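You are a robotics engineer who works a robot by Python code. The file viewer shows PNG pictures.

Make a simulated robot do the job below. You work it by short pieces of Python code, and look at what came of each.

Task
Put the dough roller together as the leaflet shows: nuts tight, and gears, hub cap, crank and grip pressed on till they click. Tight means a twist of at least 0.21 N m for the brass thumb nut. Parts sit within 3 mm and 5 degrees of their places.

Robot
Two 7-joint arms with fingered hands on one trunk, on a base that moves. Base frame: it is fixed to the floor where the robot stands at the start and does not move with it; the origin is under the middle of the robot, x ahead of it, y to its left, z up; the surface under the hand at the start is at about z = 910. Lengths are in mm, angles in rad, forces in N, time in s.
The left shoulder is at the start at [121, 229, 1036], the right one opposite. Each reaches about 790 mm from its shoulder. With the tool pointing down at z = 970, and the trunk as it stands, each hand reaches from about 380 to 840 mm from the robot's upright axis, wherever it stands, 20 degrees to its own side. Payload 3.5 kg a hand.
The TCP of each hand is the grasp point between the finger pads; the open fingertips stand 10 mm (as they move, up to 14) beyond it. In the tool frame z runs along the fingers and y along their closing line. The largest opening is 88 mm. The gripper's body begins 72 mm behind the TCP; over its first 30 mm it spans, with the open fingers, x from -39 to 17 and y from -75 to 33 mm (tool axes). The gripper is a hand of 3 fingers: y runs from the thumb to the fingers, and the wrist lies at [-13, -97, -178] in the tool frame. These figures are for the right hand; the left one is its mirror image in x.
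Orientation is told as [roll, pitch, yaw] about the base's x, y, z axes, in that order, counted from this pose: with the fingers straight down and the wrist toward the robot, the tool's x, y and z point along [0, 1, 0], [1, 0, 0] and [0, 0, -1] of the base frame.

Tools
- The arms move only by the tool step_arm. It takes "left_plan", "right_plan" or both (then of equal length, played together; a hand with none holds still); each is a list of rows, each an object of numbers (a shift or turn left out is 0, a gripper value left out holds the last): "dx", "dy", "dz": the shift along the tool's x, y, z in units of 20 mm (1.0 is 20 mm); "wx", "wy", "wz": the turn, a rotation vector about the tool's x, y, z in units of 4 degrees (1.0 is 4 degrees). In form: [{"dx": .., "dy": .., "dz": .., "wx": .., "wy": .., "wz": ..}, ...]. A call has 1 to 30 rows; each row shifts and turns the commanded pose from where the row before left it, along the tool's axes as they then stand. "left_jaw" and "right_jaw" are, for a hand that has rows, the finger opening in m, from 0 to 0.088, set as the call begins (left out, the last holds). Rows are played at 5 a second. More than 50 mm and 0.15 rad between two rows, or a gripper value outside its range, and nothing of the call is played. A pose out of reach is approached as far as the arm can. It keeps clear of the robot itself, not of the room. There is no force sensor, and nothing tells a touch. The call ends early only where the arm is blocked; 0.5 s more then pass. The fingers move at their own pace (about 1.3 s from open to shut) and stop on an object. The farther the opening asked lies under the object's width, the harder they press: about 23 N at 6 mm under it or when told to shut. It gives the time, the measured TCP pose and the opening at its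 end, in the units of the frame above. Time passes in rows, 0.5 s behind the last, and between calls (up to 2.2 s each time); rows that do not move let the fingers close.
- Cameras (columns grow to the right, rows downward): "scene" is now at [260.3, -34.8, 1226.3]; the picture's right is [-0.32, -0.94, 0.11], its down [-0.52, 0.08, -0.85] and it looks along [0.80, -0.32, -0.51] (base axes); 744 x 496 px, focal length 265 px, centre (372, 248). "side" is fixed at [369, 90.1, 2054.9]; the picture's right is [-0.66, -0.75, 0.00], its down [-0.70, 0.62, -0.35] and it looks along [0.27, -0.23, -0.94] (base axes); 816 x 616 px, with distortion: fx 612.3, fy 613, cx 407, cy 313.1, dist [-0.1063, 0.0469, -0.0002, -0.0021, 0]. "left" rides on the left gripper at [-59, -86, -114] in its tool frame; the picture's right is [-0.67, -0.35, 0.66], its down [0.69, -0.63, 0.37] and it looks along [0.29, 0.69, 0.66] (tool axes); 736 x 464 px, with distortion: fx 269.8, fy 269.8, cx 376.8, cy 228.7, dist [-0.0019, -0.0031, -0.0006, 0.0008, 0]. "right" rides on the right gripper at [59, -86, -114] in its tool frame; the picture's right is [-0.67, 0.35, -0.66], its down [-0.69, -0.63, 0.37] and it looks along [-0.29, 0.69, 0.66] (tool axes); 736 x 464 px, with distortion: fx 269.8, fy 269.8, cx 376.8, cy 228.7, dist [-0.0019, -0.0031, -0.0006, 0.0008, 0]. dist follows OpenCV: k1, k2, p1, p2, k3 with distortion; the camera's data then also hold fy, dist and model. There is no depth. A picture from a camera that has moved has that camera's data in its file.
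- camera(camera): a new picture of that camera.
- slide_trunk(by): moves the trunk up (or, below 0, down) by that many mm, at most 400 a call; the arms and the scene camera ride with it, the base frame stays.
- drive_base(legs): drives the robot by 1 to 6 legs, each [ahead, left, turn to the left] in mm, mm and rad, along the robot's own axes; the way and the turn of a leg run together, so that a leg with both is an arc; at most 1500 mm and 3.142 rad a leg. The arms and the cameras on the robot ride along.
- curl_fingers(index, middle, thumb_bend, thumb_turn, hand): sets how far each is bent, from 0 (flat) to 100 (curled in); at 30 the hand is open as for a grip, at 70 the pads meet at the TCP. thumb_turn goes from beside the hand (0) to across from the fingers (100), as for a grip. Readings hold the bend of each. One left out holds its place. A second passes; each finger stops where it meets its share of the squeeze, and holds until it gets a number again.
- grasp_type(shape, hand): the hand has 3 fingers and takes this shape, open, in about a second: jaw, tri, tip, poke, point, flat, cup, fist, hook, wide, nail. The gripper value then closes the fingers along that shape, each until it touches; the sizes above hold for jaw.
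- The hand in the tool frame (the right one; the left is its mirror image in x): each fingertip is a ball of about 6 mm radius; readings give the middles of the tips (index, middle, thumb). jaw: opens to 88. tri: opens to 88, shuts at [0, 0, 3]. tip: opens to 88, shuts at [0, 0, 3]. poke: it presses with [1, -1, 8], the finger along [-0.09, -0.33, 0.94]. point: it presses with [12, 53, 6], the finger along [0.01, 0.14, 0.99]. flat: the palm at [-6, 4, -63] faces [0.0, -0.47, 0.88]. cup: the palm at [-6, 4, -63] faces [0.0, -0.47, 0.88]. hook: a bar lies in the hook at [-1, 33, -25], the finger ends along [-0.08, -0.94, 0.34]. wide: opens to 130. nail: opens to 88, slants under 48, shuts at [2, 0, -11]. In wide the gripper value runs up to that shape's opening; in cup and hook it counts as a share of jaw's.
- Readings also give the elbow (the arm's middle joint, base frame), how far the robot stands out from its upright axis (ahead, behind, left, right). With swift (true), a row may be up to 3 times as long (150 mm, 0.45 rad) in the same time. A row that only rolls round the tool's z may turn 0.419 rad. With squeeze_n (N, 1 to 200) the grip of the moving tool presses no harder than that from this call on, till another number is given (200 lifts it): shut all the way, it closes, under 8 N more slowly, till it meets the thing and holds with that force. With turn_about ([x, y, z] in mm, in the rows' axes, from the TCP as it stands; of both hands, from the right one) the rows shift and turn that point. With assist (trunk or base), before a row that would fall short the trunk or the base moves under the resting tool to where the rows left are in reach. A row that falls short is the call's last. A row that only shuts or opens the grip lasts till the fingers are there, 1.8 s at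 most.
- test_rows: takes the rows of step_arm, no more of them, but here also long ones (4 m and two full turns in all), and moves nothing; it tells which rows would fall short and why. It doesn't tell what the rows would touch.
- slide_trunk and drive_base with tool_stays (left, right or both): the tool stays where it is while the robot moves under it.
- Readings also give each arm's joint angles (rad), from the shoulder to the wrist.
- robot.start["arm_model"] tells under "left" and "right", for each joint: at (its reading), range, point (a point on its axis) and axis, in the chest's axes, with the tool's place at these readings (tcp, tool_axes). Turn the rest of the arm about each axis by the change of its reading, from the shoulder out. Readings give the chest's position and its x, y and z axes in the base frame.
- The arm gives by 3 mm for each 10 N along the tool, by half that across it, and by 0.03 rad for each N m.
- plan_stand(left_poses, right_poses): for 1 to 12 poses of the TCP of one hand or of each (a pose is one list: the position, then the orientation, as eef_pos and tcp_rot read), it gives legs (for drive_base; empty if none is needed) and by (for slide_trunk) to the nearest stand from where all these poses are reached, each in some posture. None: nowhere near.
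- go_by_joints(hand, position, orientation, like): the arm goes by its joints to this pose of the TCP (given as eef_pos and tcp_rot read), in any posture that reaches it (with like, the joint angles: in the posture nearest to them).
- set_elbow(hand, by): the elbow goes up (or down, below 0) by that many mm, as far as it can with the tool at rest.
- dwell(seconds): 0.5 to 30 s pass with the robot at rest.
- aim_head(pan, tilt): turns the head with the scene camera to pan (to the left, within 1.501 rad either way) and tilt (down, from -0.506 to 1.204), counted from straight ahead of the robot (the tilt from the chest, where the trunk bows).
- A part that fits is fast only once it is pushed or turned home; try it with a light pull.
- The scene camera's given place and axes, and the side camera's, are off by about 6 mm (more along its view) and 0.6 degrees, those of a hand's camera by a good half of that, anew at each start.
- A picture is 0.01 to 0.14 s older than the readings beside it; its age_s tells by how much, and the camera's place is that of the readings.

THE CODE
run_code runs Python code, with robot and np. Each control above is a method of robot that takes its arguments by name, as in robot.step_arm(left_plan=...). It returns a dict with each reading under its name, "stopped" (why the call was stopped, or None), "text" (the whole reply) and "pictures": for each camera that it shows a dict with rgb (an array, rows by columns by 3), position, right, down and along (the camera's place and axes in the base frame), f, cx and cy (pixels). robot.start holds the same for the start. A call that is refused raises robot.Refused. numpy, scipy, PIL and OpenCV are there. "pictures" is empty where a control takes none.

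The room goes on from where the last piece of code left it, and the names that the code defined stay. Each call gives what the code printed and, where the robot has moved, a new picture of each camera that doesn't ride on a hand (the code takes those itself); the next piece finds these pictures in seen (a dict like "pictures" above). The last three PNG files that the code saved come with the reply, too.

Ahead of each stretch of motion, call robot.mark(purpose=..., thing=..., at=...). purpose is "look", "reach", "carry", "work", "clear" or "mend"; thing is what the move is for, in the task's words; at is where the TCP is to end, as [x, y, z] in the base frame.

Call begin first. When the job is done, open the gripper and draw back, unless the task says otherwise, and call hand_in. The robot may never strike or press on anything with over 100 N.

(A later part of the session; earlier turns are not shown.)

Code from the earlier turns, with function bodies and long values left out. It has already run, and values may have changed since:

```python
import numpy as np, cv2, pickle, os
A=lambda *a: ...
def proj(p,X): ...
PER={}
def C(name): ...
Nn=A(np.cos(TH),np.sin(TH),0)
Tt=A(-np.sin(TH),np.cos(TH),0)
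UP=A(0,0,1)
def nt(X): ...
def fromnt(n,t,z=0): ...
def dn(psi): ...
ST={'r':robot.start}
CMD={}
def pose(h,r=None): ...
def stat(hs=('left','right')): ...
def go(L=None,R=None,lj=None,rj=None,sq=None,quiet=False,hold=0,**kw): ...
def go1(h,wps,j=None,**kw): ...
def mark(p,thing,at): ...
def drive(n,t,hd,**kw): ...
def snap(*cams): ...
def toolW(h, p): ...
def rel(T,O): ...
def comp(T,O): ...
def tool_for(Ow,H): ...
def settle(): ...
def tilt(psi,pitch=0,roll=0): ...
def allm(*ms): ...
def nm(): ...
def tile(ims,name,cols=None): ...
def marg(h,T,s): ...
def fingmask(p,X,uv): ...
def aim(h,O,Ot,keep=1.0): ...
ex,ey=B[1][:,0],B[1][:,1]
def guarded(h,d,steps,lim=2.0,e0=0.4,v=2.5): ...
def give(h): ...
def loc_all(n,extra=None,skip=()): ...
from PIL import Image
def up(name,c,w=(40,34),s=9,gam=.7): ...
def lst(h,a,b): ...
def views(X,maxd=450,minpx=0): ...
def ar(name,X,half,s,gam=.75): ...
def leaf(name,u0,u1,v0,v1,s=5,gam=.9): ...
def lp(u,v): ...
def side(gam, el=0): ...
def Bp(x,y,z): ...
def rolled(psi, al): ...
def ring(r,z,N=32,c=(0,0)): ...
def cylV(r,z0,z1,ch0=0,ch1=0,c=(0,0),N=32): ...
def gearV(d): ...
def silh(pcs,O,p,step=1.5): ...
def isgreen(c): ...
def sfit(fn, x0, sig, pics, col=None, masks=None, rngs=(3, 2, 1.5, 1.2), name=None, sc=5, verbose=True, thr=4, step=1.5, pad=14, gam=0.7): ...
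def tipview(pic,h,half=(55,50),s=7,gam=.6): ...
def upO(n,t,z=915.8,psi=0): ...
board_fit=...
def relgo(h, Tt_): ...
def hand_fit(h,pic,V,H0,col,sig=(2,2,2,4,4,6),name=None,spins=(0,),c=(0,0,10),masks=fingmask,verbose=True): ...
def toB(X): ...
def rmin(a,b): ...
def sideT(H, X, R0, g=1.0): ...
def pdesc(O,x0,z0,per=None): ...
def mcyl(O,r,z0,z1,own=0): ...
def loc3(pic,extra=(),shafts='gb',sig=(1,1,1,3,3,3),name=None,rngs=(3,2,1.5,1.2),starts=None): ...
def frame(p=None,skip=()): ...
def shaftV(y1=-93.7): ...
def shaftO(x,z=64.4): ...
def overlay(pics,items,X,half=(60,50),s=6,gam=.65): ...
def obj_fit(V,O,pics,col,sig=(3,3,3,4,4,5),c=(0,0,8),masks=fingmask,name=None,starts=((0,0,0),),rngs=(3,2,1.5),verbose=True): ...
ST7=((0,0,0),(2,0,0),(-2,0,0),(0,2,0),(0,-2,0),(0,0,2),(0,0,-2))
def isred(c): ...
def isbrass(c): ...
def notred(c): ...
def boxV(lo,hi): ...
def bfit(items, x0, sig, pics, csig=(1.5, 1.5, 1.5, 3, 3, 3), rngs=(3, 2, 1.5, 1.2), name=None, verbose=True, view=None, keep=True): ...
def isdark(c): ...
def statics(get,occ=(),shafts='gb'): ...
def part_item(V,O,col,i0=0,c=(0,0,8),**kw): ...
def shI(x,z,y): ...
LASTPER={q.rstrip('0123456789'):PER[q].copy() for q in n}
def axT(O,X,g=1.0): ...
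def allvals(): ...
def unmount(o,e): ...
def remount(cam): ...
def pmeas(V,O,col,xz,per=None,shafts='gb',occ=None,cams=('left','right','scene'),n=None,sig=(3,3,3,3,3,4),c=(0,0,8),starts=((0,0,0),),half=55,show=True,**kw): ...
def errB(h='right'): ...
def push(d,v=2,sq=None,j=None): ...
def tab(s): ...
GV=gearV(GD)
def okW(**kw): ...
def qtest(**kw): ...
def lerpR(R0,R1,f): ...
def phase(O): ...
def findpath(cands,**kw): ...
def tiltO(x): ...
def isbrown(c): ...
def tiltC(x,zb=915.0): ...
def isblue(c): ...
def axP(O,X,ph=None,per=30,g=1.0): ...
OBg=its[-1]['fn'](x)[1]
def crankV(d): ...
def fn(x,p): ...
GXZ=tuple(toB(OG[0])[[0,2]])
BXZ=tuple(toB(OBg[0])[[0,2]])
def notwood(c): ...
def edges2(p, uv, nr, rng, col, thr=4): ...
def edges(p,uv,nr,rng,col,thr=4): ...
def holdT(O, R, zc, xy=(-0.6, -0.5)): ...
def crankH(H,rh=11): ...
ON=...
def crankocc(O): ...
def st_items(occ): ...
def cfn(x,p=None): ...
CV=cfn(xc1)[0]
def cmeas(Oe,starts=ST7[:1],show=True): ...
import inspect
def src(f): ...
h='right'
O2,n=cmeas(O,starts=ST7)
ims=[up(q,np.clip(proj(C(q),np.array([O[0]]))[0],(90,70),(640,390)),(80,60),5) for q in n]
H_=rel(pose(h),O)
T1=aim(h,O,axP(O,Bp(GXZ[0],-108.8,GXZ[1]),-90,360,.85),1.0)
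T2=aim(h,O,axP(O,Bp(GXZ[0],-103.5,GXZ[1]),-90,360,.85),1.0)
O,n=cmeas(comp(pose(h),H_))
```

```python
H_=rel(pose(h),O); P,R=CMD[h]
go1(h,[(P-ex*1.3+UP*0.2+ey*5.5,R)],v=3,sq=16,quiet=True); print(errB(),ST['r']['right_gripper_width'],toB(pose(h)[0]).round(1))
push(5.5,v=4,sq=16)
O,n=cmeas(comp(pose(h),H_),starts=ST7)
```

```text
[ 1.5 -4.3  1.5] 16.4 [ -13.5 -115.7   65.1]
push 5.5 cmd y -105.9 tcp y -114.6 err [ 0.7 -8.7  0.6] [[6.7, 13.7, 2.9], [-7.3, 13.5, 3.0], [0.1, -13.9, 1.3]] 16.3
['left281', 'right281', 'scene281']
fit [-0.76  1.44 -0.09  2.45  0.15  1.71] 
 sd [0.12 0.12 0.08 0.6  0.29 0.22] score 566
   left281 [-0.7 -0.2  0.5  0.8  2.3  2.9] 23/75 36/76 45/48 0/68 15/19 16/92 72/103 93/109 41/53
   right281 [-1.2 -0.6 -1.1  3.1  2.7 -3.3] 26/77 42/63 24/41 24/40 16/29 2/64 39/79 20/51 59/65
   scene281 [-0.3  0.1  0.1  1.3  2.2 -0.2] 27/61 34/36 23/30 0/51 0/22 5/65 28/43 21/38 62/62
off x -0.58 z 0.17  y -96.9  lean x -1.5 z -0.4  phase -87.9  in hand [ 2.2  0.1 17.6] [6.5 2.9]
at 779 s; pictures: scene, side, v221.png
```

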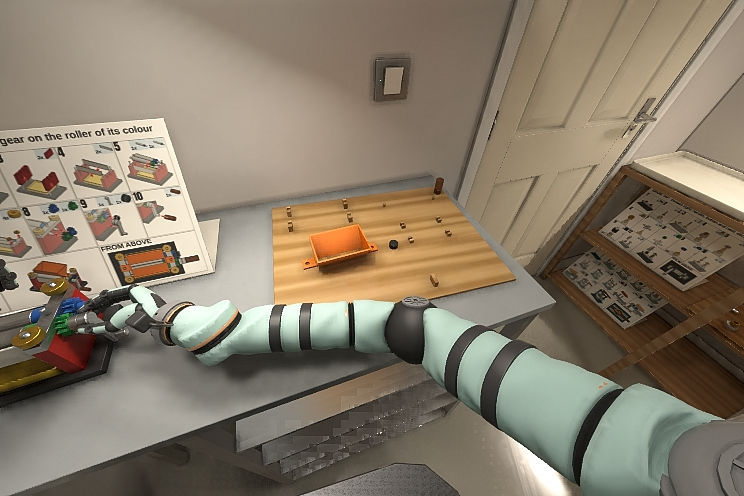

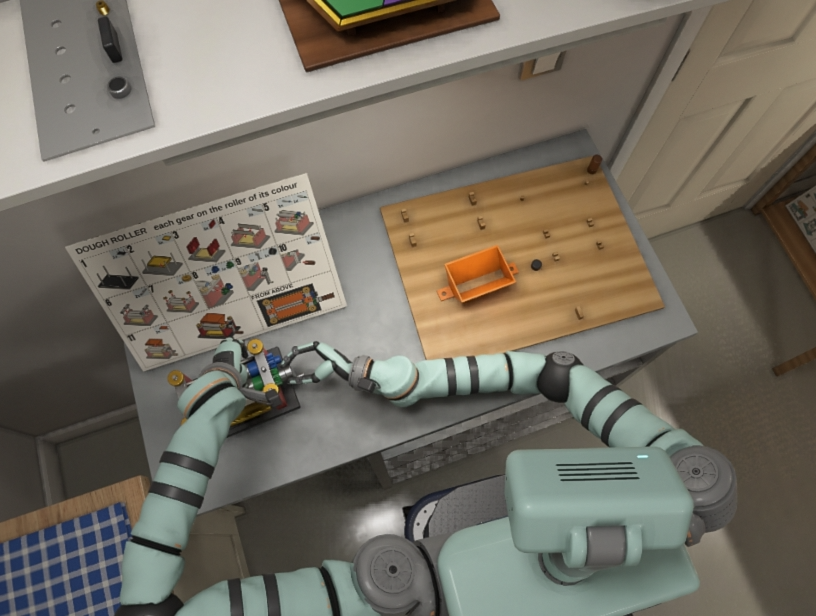

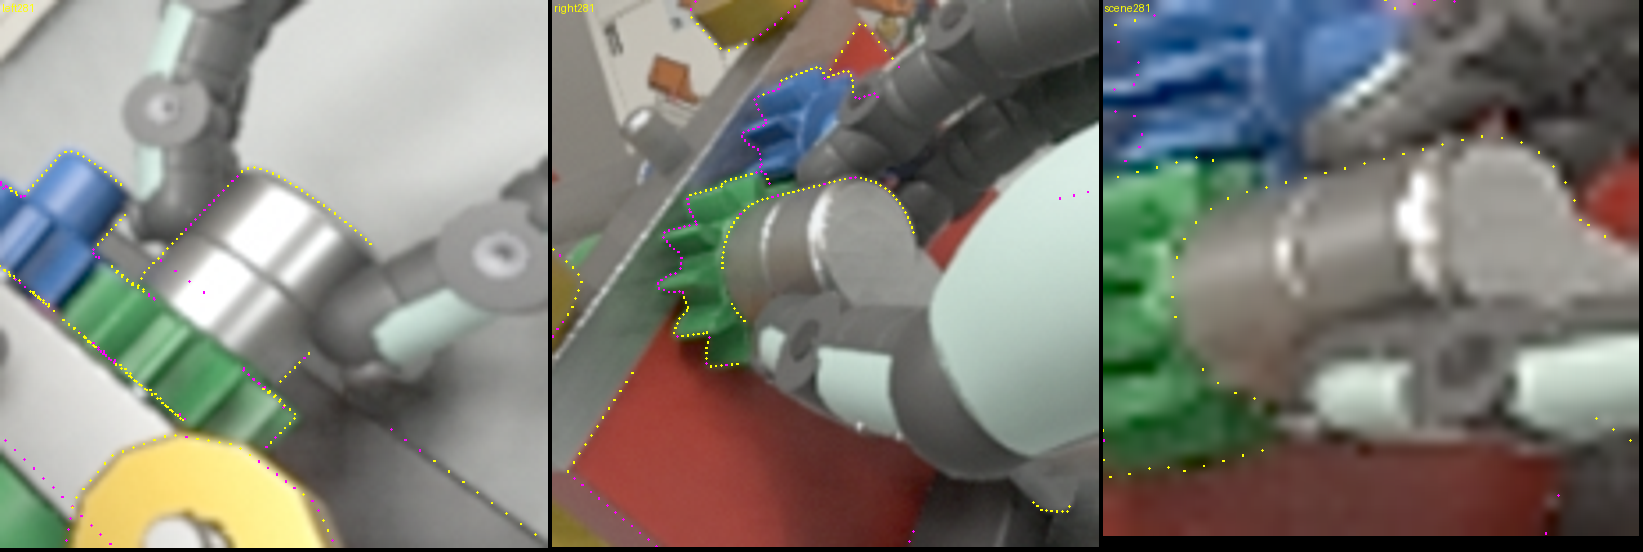

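```python
H_=rel(pose(h),O)
push(2.2,v=4,sq=17)
y_in=toB(pose(h)[0])[1]
push(-10.2,v=8,sq=17)
O,n=cmeas(comp(pose(h),H_),starts=ST7)
```

```text
push 2.2 cmd y -103.7 tcp y -114.2 err [  1.  -10.5   0.6] [[6.7, 13.7, 2.9], [-7.3, 13.5, 3.0], [0.1, -13.9, 1.3]] 16.2
push -10.2 cmd y -113.9 tcp y -115.3 err [ 0.3 -1.3  1.4] [[7.8, 15.0, 3.4], [-7.3, 13.5, 3.0], [0.5, -13.2, 1.9]] 15.4
['left282', 'right282', 'scene282']
fit [ 1.08  0.55 -0.39 -0.02 -0.31 -1.69] 
 sd [0.11 0.11 0.08 0.6  0.22 0.2 ] score 568
   left282 [ 0.4  0.2  0.9 -1.2  3.3 -1.8] 20/79 42/77 45/48 5/69 20/22 17/93 43/63 70/78 42/46
   right282 [-1.3 -1.2 -1.2 -0.1  1.1 -2. ] 25/77 38/62 23/40 24/39 20/29 3/61 43/80 20/46 73/77
   scene282 [-0.5  0.   0.1 -0.1  1.6  0.9] 27/58 34/36 22/29 0/51 0/21 9/65 27/43 22/35 67/71
off x -0.48 z -0.20  y -97.2  lean x -1.2 z 0.1  phase -89.4  in hand [ 1.1  0.7 18.1] [6.2 2.9]
at 781 s; pictures: scene, side, v222.png
```

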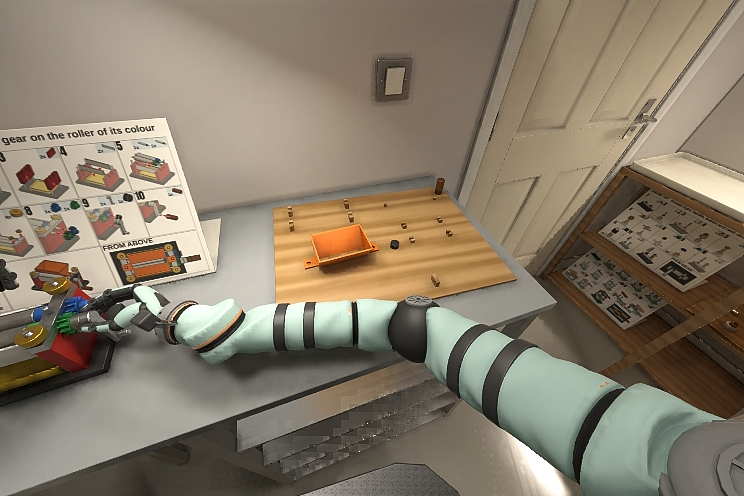

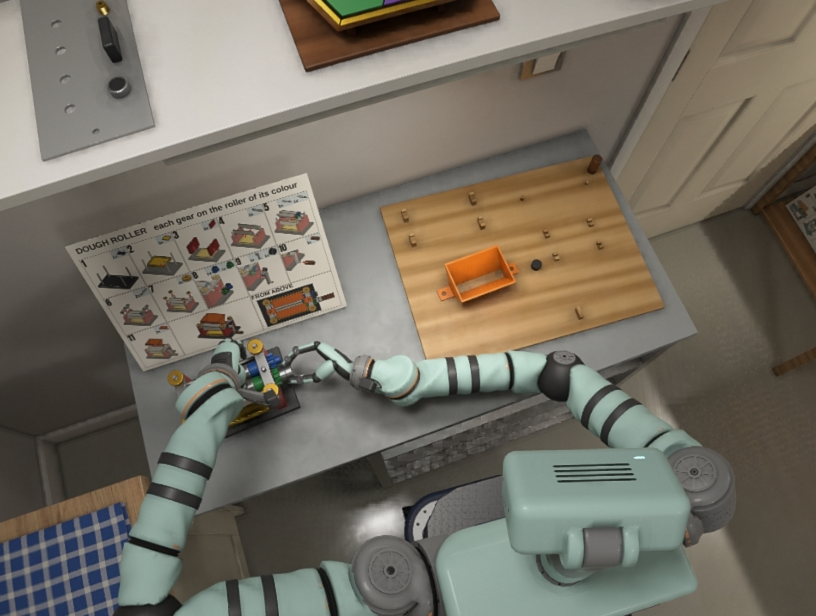

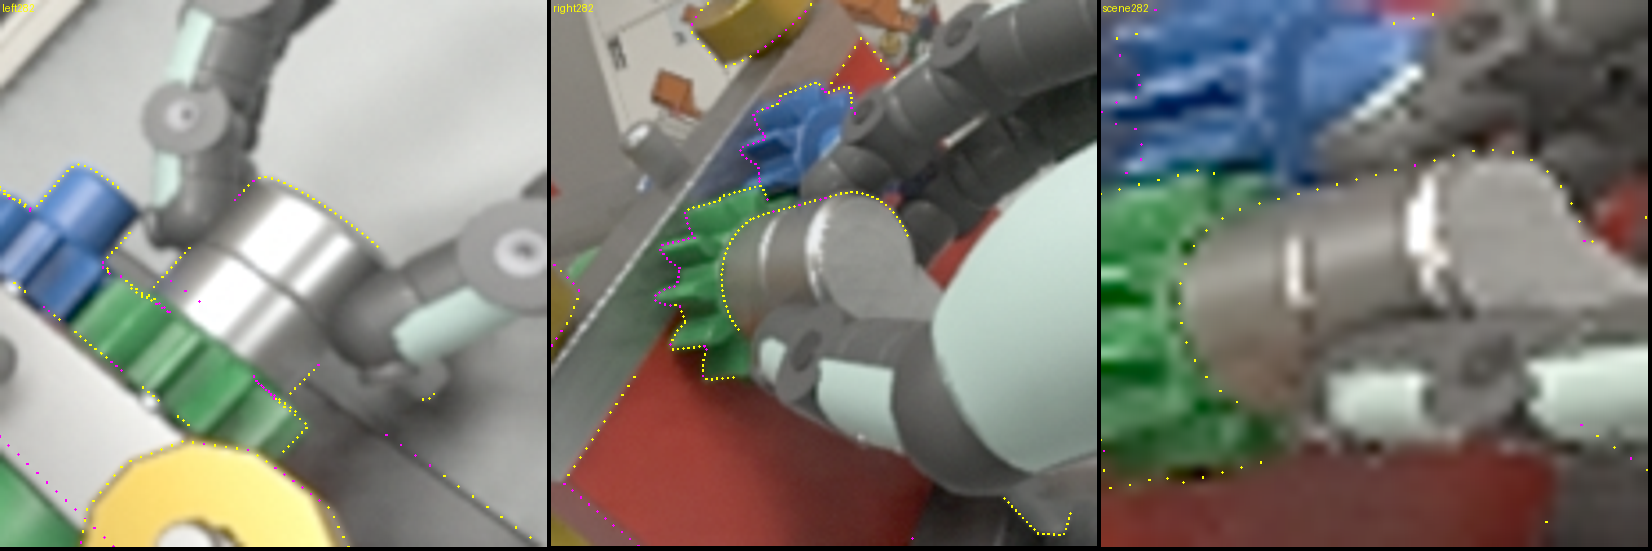

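```python
OC=(O[0].copy(),O[1].copy())
P,R=CMD[h]
CAP=(718.5,-200.7)
Wret=[(P+ey*2.0-ex*0.8,R),(P-ey*35-ex*1+UP*3,R)]
c=[]
for psi in (0,15,30,-15):
    Rp=dn(psi); Pp=fromnt(CAP[0],CAP[1],915.8+13.3+42)
    c.append(Wret+[(fromnt(655,200,1025),lerpR(R,Rp,.2)),(fromnt(690,-60,1050),lerpR(R,Rp,.75)),(Pp+UP*35+Tt*25,Rp),(Pp,Rp)])
for W in c:
    print(qtest(R=W))
for psi in (0,15,30,-15,-30):
    print(psi,marg('right',(fromnt(*CAP,930),dn(psi)),(172.8,44.3,-5.4)))
for g_ in (60,75,90,105):
  print(g_,[marg('right',(Bp(BXZ[0],-110,BXZ[1]),side(g_,el)),(172.8,44.3,-5.4)) for el in (0,7,15)])
print([ (k,list(m.keys())) for k,m in enumerate(ON)])
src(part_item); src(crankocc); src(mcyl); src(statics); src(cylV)
```

```text
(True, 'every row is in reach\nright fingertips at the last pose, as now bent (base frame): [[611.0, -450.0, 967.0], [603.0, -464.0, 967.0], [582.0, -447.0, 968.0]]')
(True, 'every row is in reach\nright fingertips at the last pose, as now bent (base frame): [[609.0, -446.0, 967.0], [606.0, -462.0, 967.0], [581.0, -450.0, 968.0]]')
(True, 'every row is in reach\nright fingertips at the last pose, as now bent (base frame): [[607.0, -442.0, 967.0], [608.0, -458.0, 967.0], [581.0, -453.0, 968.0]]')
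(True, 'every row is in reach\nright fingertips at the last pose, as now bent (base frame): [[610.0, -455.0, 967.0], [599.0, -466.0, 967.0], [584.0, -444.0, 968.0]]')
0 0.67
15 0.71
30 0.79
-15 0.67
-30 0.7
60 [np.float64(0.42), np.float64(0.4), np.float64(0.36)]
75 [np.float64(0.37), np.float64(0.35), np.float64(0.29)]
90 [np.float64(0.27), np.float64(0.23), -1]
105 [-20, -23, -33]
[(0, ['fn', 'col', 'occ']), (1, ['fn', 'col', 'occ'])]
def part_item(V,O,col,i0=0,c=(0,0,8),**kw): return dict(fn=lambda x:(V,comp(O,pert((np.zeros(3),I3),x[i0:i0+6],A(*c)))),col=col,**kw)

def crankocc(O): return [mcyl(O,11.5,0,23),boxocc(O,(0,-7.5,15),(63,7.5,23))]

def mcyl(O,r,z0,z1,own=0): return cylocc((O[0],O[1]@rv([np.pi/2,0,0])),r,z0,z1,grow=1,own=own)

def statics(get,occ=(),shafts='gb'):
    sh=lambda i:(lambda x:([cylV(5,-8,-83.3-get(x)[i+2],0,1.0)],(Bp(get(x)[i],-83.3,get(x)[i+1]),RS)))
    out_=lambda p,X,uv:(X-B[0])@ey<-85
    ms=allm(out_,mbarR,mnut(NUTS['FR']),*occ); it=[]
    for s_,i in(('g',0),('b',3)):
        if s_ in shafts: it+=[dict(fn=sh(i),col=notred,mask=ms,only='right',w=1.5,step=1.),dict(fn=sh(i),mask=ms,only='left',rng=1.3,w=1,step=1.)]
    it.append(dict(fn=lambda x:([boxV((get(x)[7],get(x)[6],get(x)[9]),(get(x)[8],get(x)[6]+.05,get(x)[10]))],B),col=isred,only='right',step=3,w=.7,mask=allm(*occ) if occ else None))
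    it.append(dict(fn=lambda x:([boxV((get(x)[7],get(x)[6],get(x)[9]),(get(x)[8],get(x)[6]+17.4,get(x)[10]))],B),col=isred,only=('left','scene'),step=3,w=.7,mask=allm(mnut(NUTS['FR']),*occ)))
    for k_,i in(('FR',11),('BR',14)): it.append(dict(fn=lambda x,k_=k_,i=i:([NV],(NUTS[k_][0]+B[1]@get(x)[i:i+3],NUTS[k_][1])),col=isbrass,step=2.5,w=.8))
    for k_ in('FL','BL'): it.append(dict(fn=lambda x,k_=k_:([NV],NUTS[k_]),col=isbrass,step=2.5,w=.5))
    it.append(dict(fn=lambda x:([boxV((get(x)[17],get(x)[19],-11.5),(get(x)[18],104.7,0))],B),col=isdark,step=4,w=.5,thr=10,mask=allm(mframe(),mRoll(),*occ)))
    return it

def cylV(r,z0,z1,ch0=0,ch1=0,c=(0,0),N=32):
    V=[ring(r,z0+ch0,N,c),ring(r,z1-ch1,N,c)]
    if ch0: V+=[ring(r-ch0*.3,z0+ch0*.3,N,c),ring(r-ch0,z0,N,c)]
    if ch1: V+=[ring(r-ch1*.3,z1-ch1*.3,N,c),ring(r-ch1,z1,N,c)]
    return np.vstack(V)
at 781 s; pictures: scene, side
```

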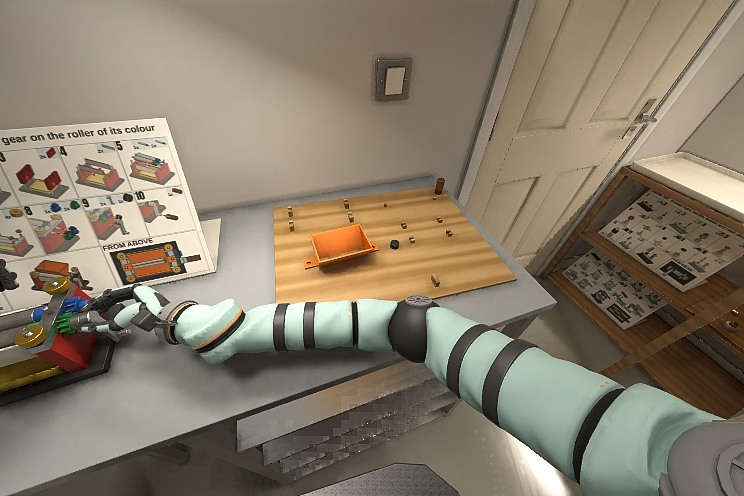

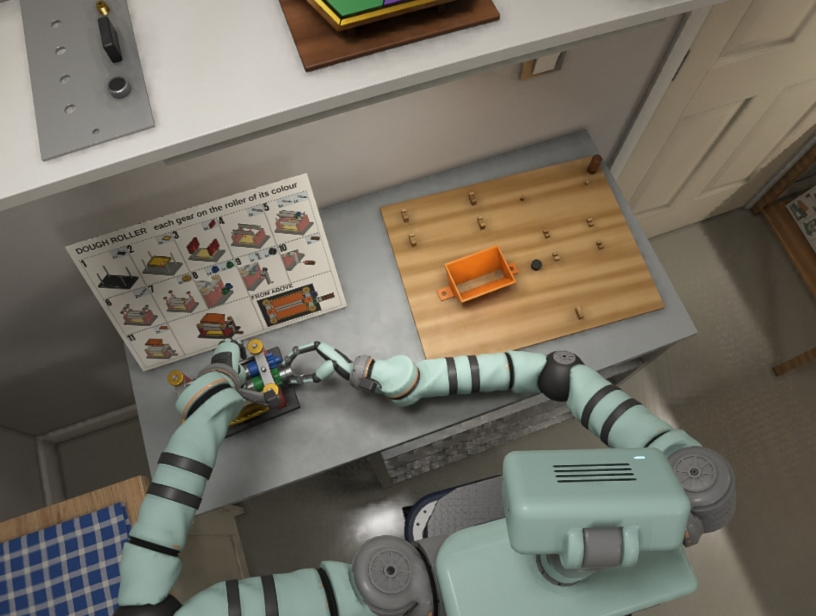

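```python
mark('clear','crank',Wret[1][0])
go1(h,[Wret[0]],23.5,v=2,sq=10,quiet=True,hold=1); print(ST['r']['right_gripper_width'],errB())
W=c[0]
assert ST['r']['right_gripper_width']>20
go1(h,[Wret[1]],v=12,quiet=True); print(errB())
n_cr=snap('left','right','scene')
mark('reach','hub cap',fromnt(*CAP,929.1))
go1(h,W[2:],36)
n=snap('right','scene','left')
print(n_cr,n)
p=C(n[0]); uv=proj(p,np.array([fromnt(*CAP,922)]))[0]; print(uv)
Image.fromarray(up(n[0],uv,(70,55),8)).save(nm())
```

```text
22.3 [-0.1 -4.6  1.4]
[-0.7 -5.   0.6]
['left283', 'right283', 'scene283']
r t789 nt [ 718.3 -205.5  970.7] psi 0.1 z [-0.01  0.01 -1.  ] err [-0.2 -4.8 -0.4] rot [0.52 0.29 0.08] w 35.7 q [ 1.9  1.2 -1.9  1.9  1.4 -0.9  1.5] el [ 426. -402. 1262.]
['right284', 'scene284', 'left284']
['left283', 'right283', 'scene283'] ['right284', 'scene284', 'left284']
[317.89 297.05]
at 789 s; pictures: scene, side, v223.png
```

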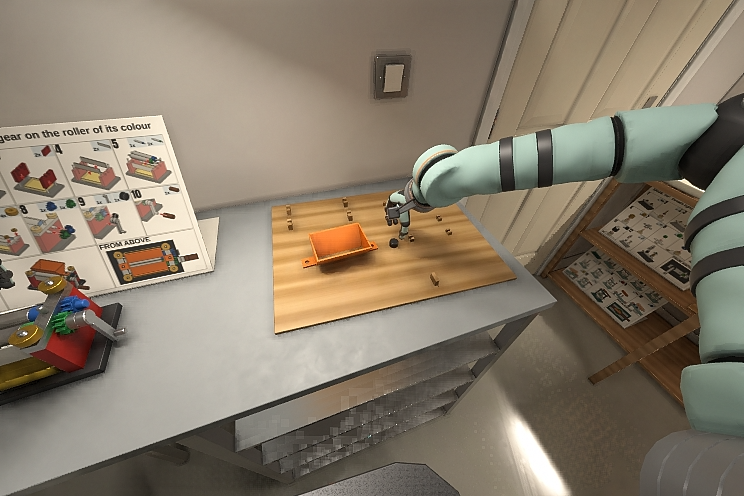

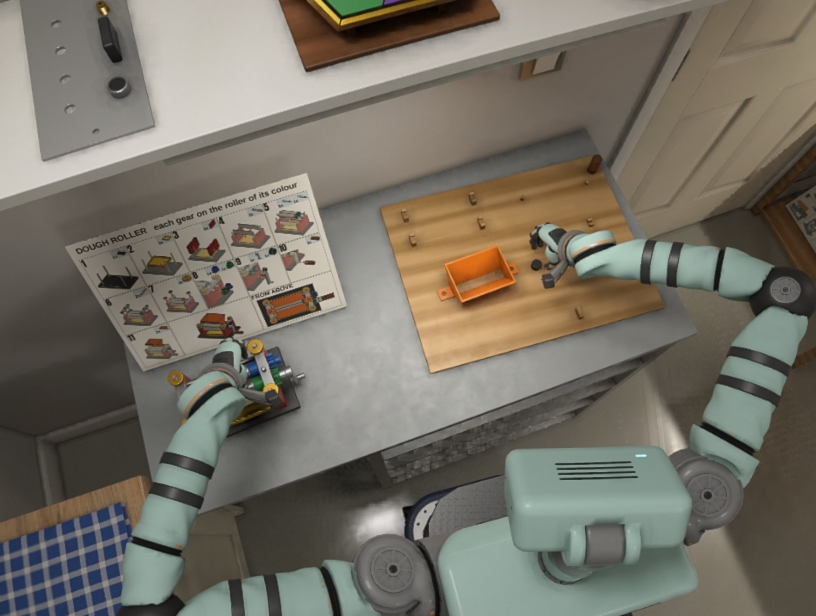

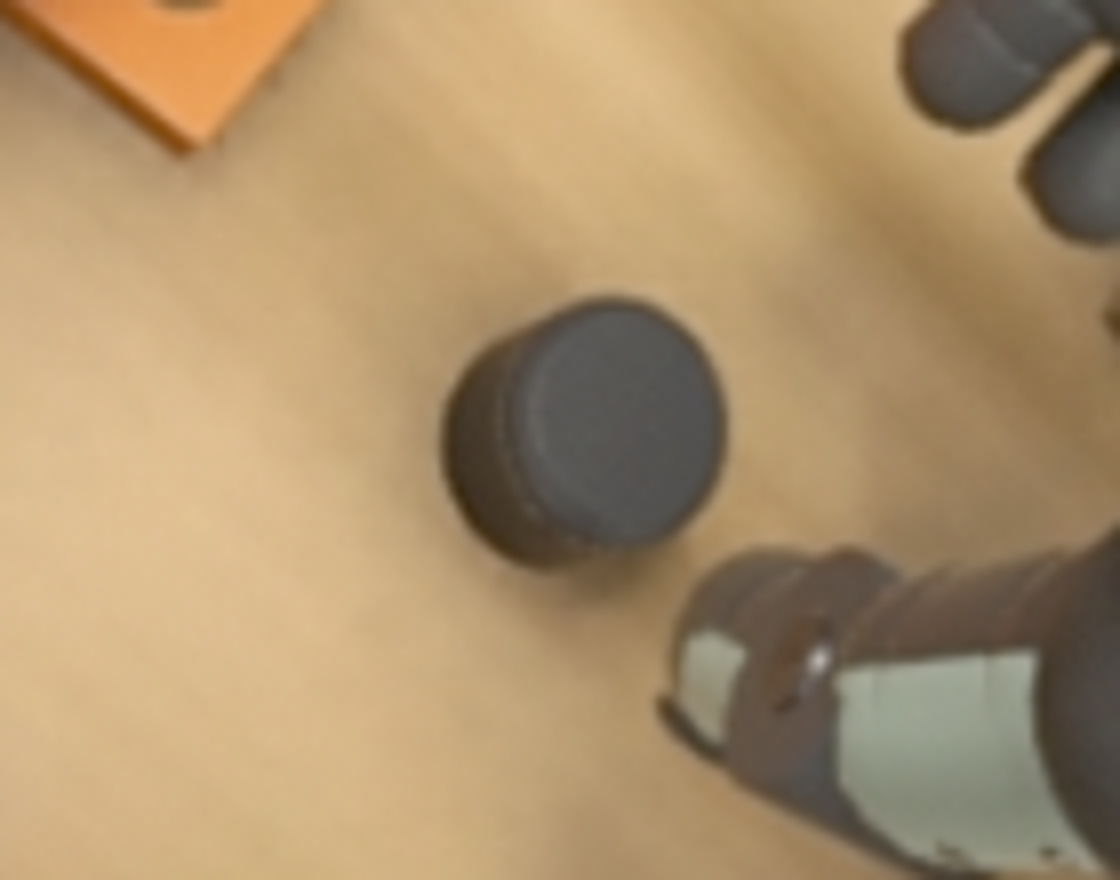

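```python
ncap=n
fn=lambda x,p:([cylV(x[3],0,x[4],0.3,x[5])],upO(x[0],x[1],x[2],0))
x=sfit(fn,[718.5,-200.7,915.3,10.8,12.5,1.0],[4,4,.5,1,2,.5],[n[0]],None,fingmask,rngs=(6,4,2.5,1.5,1.2),name=nm())
print(x)
for q in n_cr: PER[q]=LASTPER.get(q.rstrip('0123456789'),np.zeros(6)).copy()
O,_=pmeas(CV,OC,None,GXZ,None,shafts='',occ=crankocc(OC),starts=ST7[:1],half=55,c=(0,0,12),thr=5,sig=(3,3,3,2,2,2),mask=allm(*[m['occ'] for m in ON]),n=n_cr)
```

```text
fit [ 720.37 -201.51  915.32   10.5    12.99    0.91] sd [0.28 0.2  0.5  0.1  0.51 0.47] right284 74/74 0.23 score 66
[ 720.37 -201.51  915.32   10.5    12.99    0.91]
fit [-0.02  0.17 -0.02  0.27  0.28  0.31] 
 sd [0.1  0.08 0.07 0.36 0.11 0.15] score 758
   left283 [ 0.  -0.1  0.6 -1.3  2.3 -1.1] 23/75 43/76 46/48 3/68 21/24 19/93 85/100 94/108 116/120
   right283 [-0.7 -1.4 -1.1  2.7 -0.5 -3.6] 37/75 32/53 24/36 22/36 17/27 5/51 47/87 44/74 86/99
   scene283 [-0.3  0.1  0.1  1.5  2.7 -0.5] 36/67 35/36 26/29 0/51 0/22 12/68 31/48 33/46 90/94
off x -0.25 z -0.12  y -97.1  lean x -1.4 z -0.2  phase -89.1  in hand [553.3 -66.2 -11.9] [57.3 -1.3]
at 789 s; pictures: v224.png, v225.png
```

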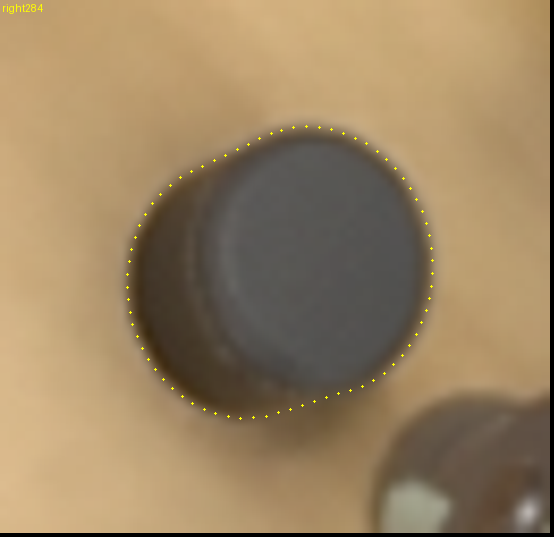

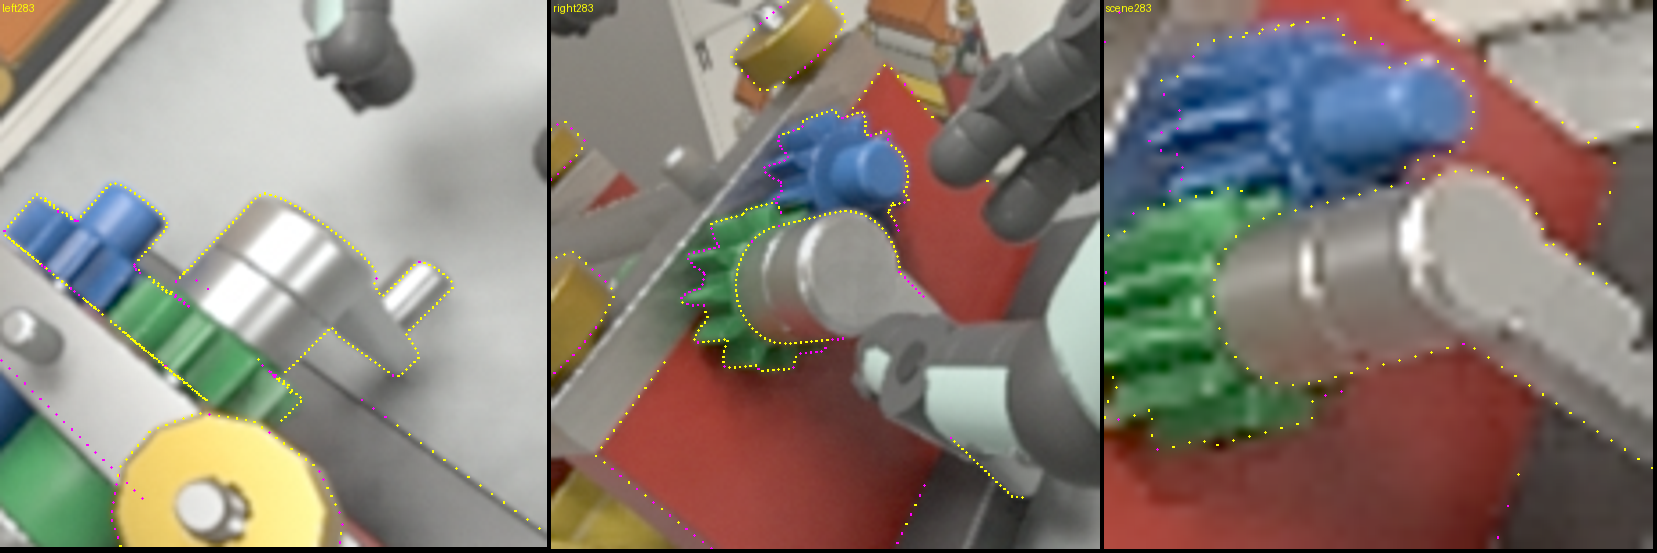

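```python
OC=O
ON.append(dict(fn=lambda x:(CV,OC),col=None,thr=5,occ=allm(*crankocc(OC))))
KV=[cylV(10.5,0,13,0.3,0.9)]
OK_=upO(720.4,-201.5,915.6,0)
T=holdT(OK_,dn(0),8.4)
Tc=relgo(h,T)
go1(h,[(Tc[0]+UP*15,Tc[1]),Tc],32,v=12)
print(nt(T[0]).round(1))
n=snap('right')
x=board_fit(n[0],KV,720.4,-201.5,0,None,per=None,name=nm())
```

```text
r t791 nt [ 719.7 -199.1  928.5] psi 0.1 z [-0.01  0.01 -1.  ] err [-1.4 -3.  -0.9] rot [0.52 0.29 0.08] w 33.4 q [ 1.8  1.1 -1.9  1.8  1.3 -0.9  1.6] el [ 443. -391. 1241.]
[ 720.9 -200.9  929. ]
['right285']
fit [ 720.46 -203.64  915.76    0.  ] sd [0.38 0.23 0.53 0.  ] right285 49/50 0.24 score 43
at 791 s; pictures: scene, side, v226.png
```

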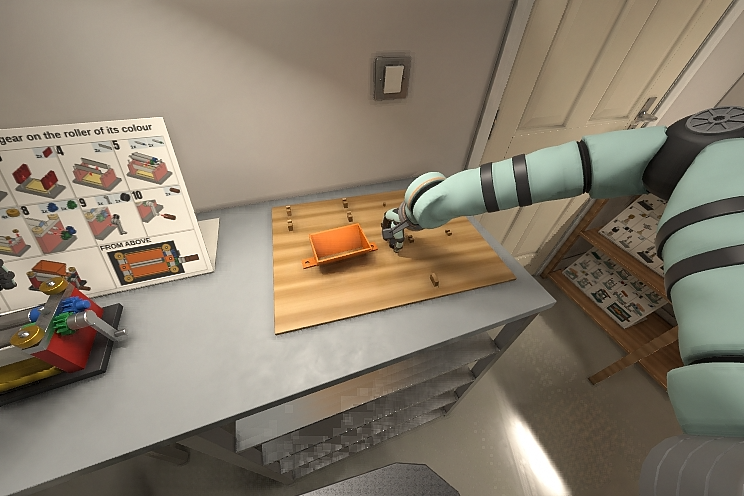

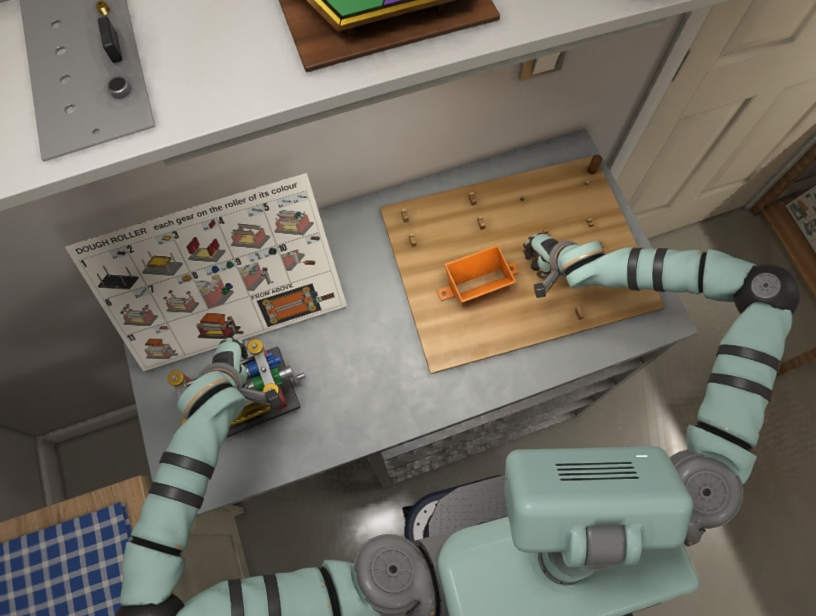

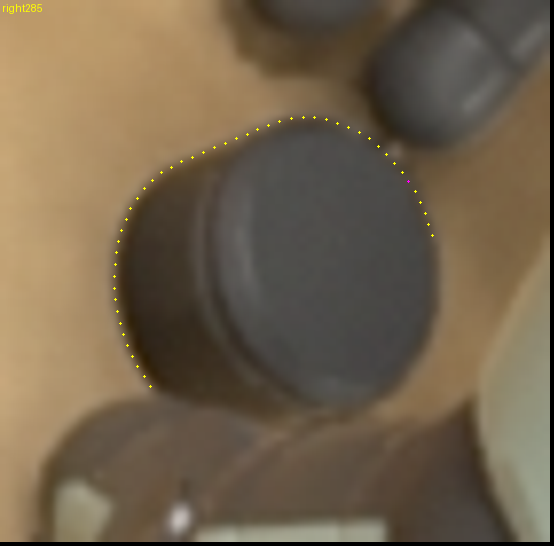

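```python
OK_=upO(x[0],x[1],915.7,0)
T=holdT(OK_,dn(0),8.2); Tc=relgo(h,T)
go1(h,[Tc],v=6)
n=snap('right')
x=board_fit(n[0],KV,x[0],x[1],0,None,per=None,name=nm())
print(rel(pose(h),upO(*x))[0].round(1))
```

```text
r t792 nt [ 720.8 -204.6  928.5] psi 0.1 z [-0.01  0.01 -1.  ] err [-1.6 -4.6 -1.3] rot [0.57 0.29 0.08] w 33.4 q [ 1.8  1.1 -1.9  1.8  1.3 -0.9  1.6] el [ 437. -398. 1242.]
['right286']
fit [ 718.91 -201.32  916.61    0.  ] sd [0.27 0.17 0.38 0.  ] right286 69/69 0.29 score 59
[ 3.2 -1.8 11.9]
at 792 s; pictures: scene, side, v227.png
```

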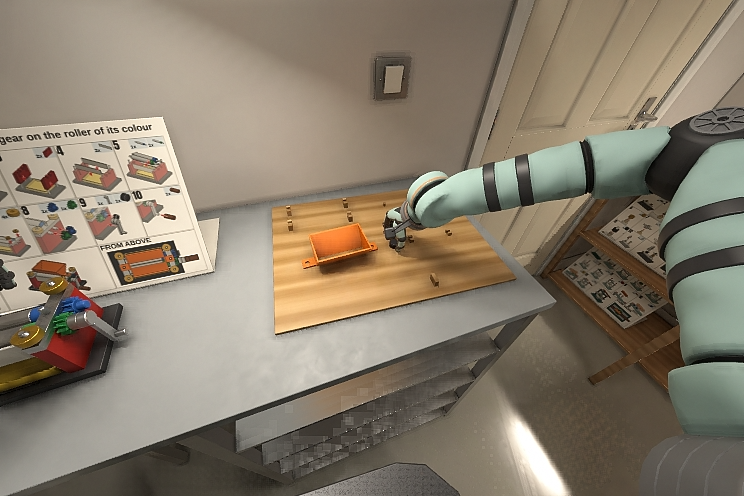

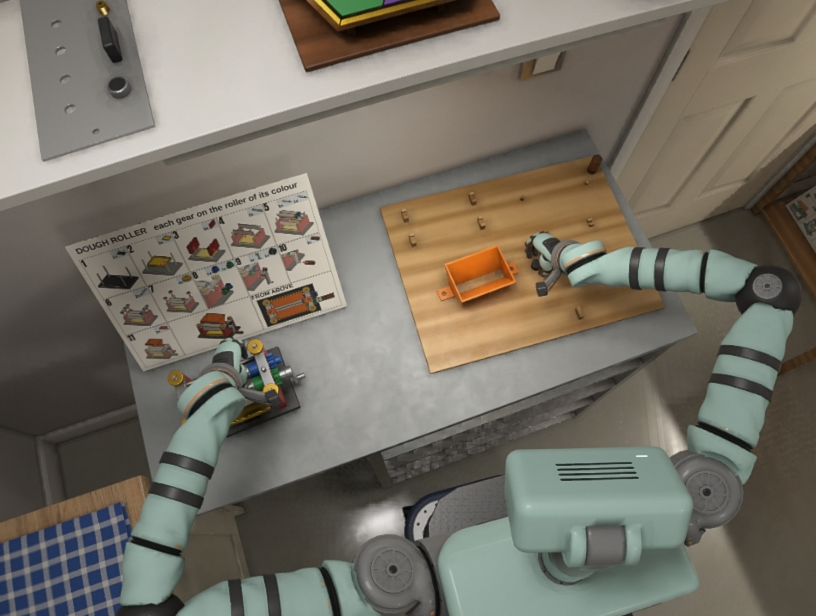

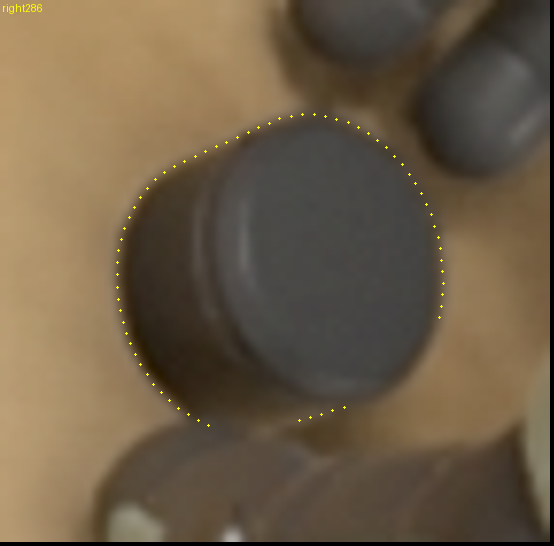

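```python
print(nt(pose(h)[0]).round(1), nt(toolW(h,C(n[0]))[0]).round(1), nt(toolW(h,C('right285'))[0]).round(1))
P,R=CMD[h]
go1(h,[(P+Tt*2.6-Nn*1.0+UP*.3,R)],v=5,hold=1)
n=snap('right')
x=board_fit(n[0],KV,x[0],x[1],0,None,per=None,name=nm())
Hh=rel(toolW(h,C(n[0])),upO(*x)); print(Hh[0].round(1))
```

```text
[ 720.8 -204.6  928.5] [ 720.8 -204.6  928.5] [ 719.7 -199.1  928.5]
r t792 nt [ 720.3 -201.4  931.1] psi 0.1 z [-0.01  0.01 -1.  ] err [-1.1 -3.9  1. ] rot [0.52 0.29 0.08] w 33.4 q [ 1.8  1.1 -1.9  1.8  1.3 -0.9  1.6] el [ 439. -393. 1244.]
['right287']
fit [ 719.26 -202.65  915.56    0.  ] sd [0.35 0.21 0.49 0.  ] right287 53/53 0.25 score 46
[-1.4 -1.  15.5]
at 792 s; pictures: scene, side, v228.png
```

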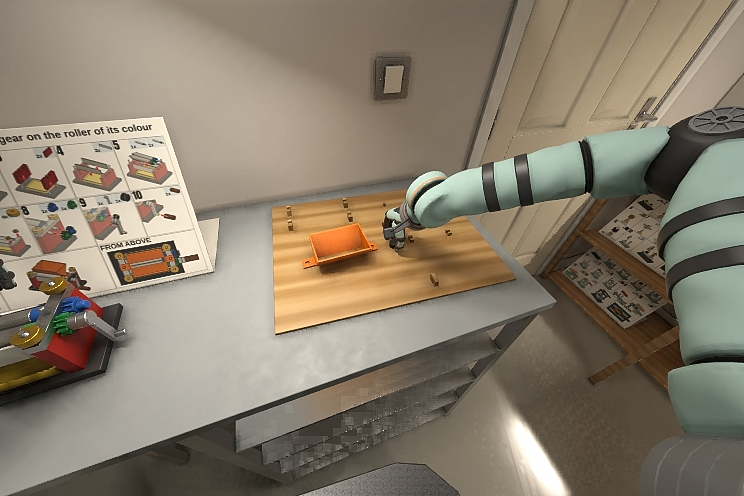

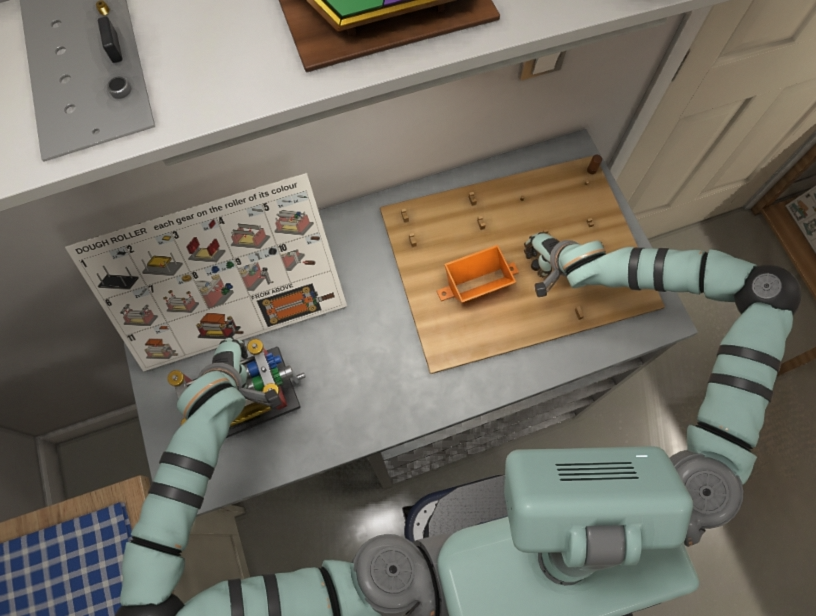

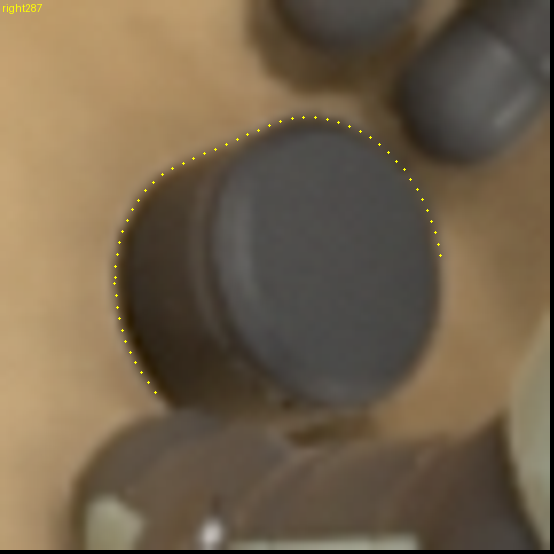

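```python
P,R=CMD[h]
go1(h,[(P-Nn*1.0-UP*0.5,R)],0,v=5,sq=10,hold=4)
print(ST['r']['right_fingertips'])
n=snap('right')
H_=hand_fit(h,n[0],KV,(A(-.5,-.5,13.3),np.diag([1.,-1,-1])),None,sig=(2,2,1.5,3,3,0),name=nm(),c=(0,0,7))
```

```text
r t794 nt [ 720.4 -200.7  928.2] psi 0.1 z [-0.01  0.01 -1.  ] err [ 0.  -3.3 -1.4] rot [0.57 0.29 0.08] w 14.9 q [ 1.8  1.1 -1.9  1.8  1.3 -0.9  1.6] el [ 438. -396. 1240.]
[[6.9, 10.4, 3.1], [-7.8, 11.5, 3.3], [1.4, -16.2, 1.4]]
['right288']
fit [-1.43  1.09  0.    0.94  1.96  0.  ] sd [0.41 0.74 1.01 2.3  1.8  0.  ] right288 35/38 0.32 score 29
  in hand [-2.2 -1.7 13.3] axis lean (x,y) deg [-2.  -0.9]
at 794 s; pictures: scene, side, v229.png
```

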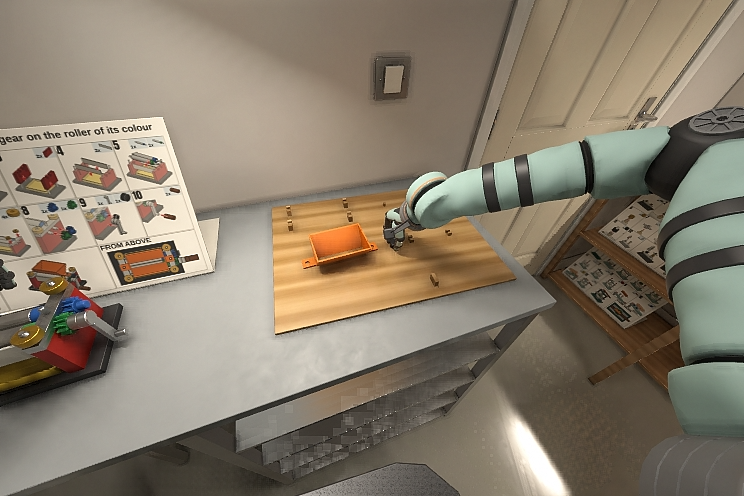

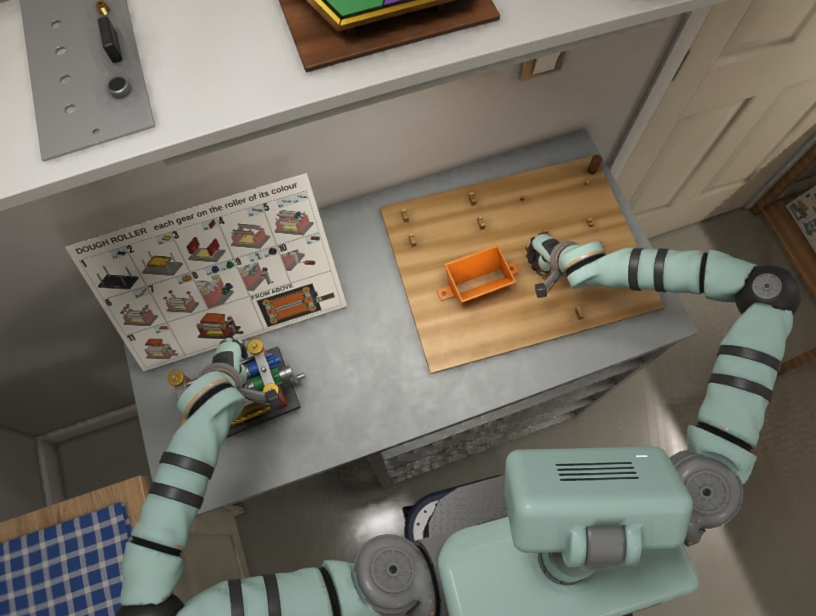

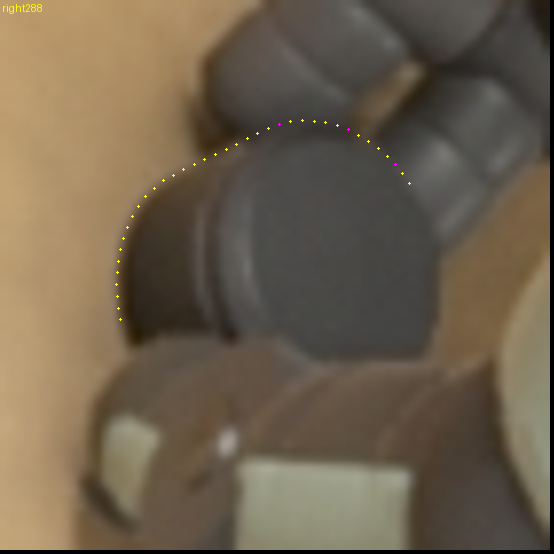

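```python
H_=(A(-1.4,-2.9,13.3),np.diag([1.,-1,-1]))
P,R=CMD[h]
cands=[]
for g_ in (70,60):
    Te=sideT(H_,Bp(BXZ[0],-115,BXZ[1]),side(g_,0))
    for zz,f1,f2 in((1045,.25,.8),(1045,.1,.6),(1060,.4,.9)):
        cands.append([(P+UP*50,R),(fromnt(700,-90,zz),lerpR(R,Te[1],f1)),(fromnt(680,150,zz-15),lerpR(R,Te[1],f2)),(Te[0]-ey*55+UP*3,Te[1]),Te])
W=findpath(cands)
mark('carry','hub cap',W[-1][0])
go1(h,[W[0]],v=14,quiet=True,ease=True)
print(ST['r']['right_fingertips'],ST['r']['right_gripper_width'])
assert ST['r']['right_gripper_width']>12
go1(h,W[1:])
print(errB(),ST['r']['right_fingertips'])
n=snap('left','right','scene')
Oe=comp(pose(h),H_)
for q in n: PER[q]=LASTPER.get(q.rstrip('0123456789'),np.zeros(6)).copy()*(0 if q[0]=='r' else 1)
overlay(n,[(KV,Oe),(CV,OC),(GV,OBg)],Oe[0],(55,48),5)
```

```text
0 every row is in reach
[[6.9, 10.6, 2.4], [-7.7, 11.5, 3.6], [1.4, -16.2, 1.4]] 13.1
r t800 nt [683.5 314.7 986.2] psi 3.2 z [-0.05  1.    0.  ] err [-1.2 -3.4  0.3] rot [0.03 0.19 0.2 ] w 12.0 q [ 1.8  0.1 -1.6  1.   2.3 -0.4  2.3] el [ 515. -110. 1151.]
[-1.3 -3.3  0.3] [[7.2, 9.3, 2.8], [-6.8, 11.3, 4.3], [1.1, -15.7, 2.6]]
['left289', 'right289', 'scene289']
at 801 s; pictures: scene, side, v230.png
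```

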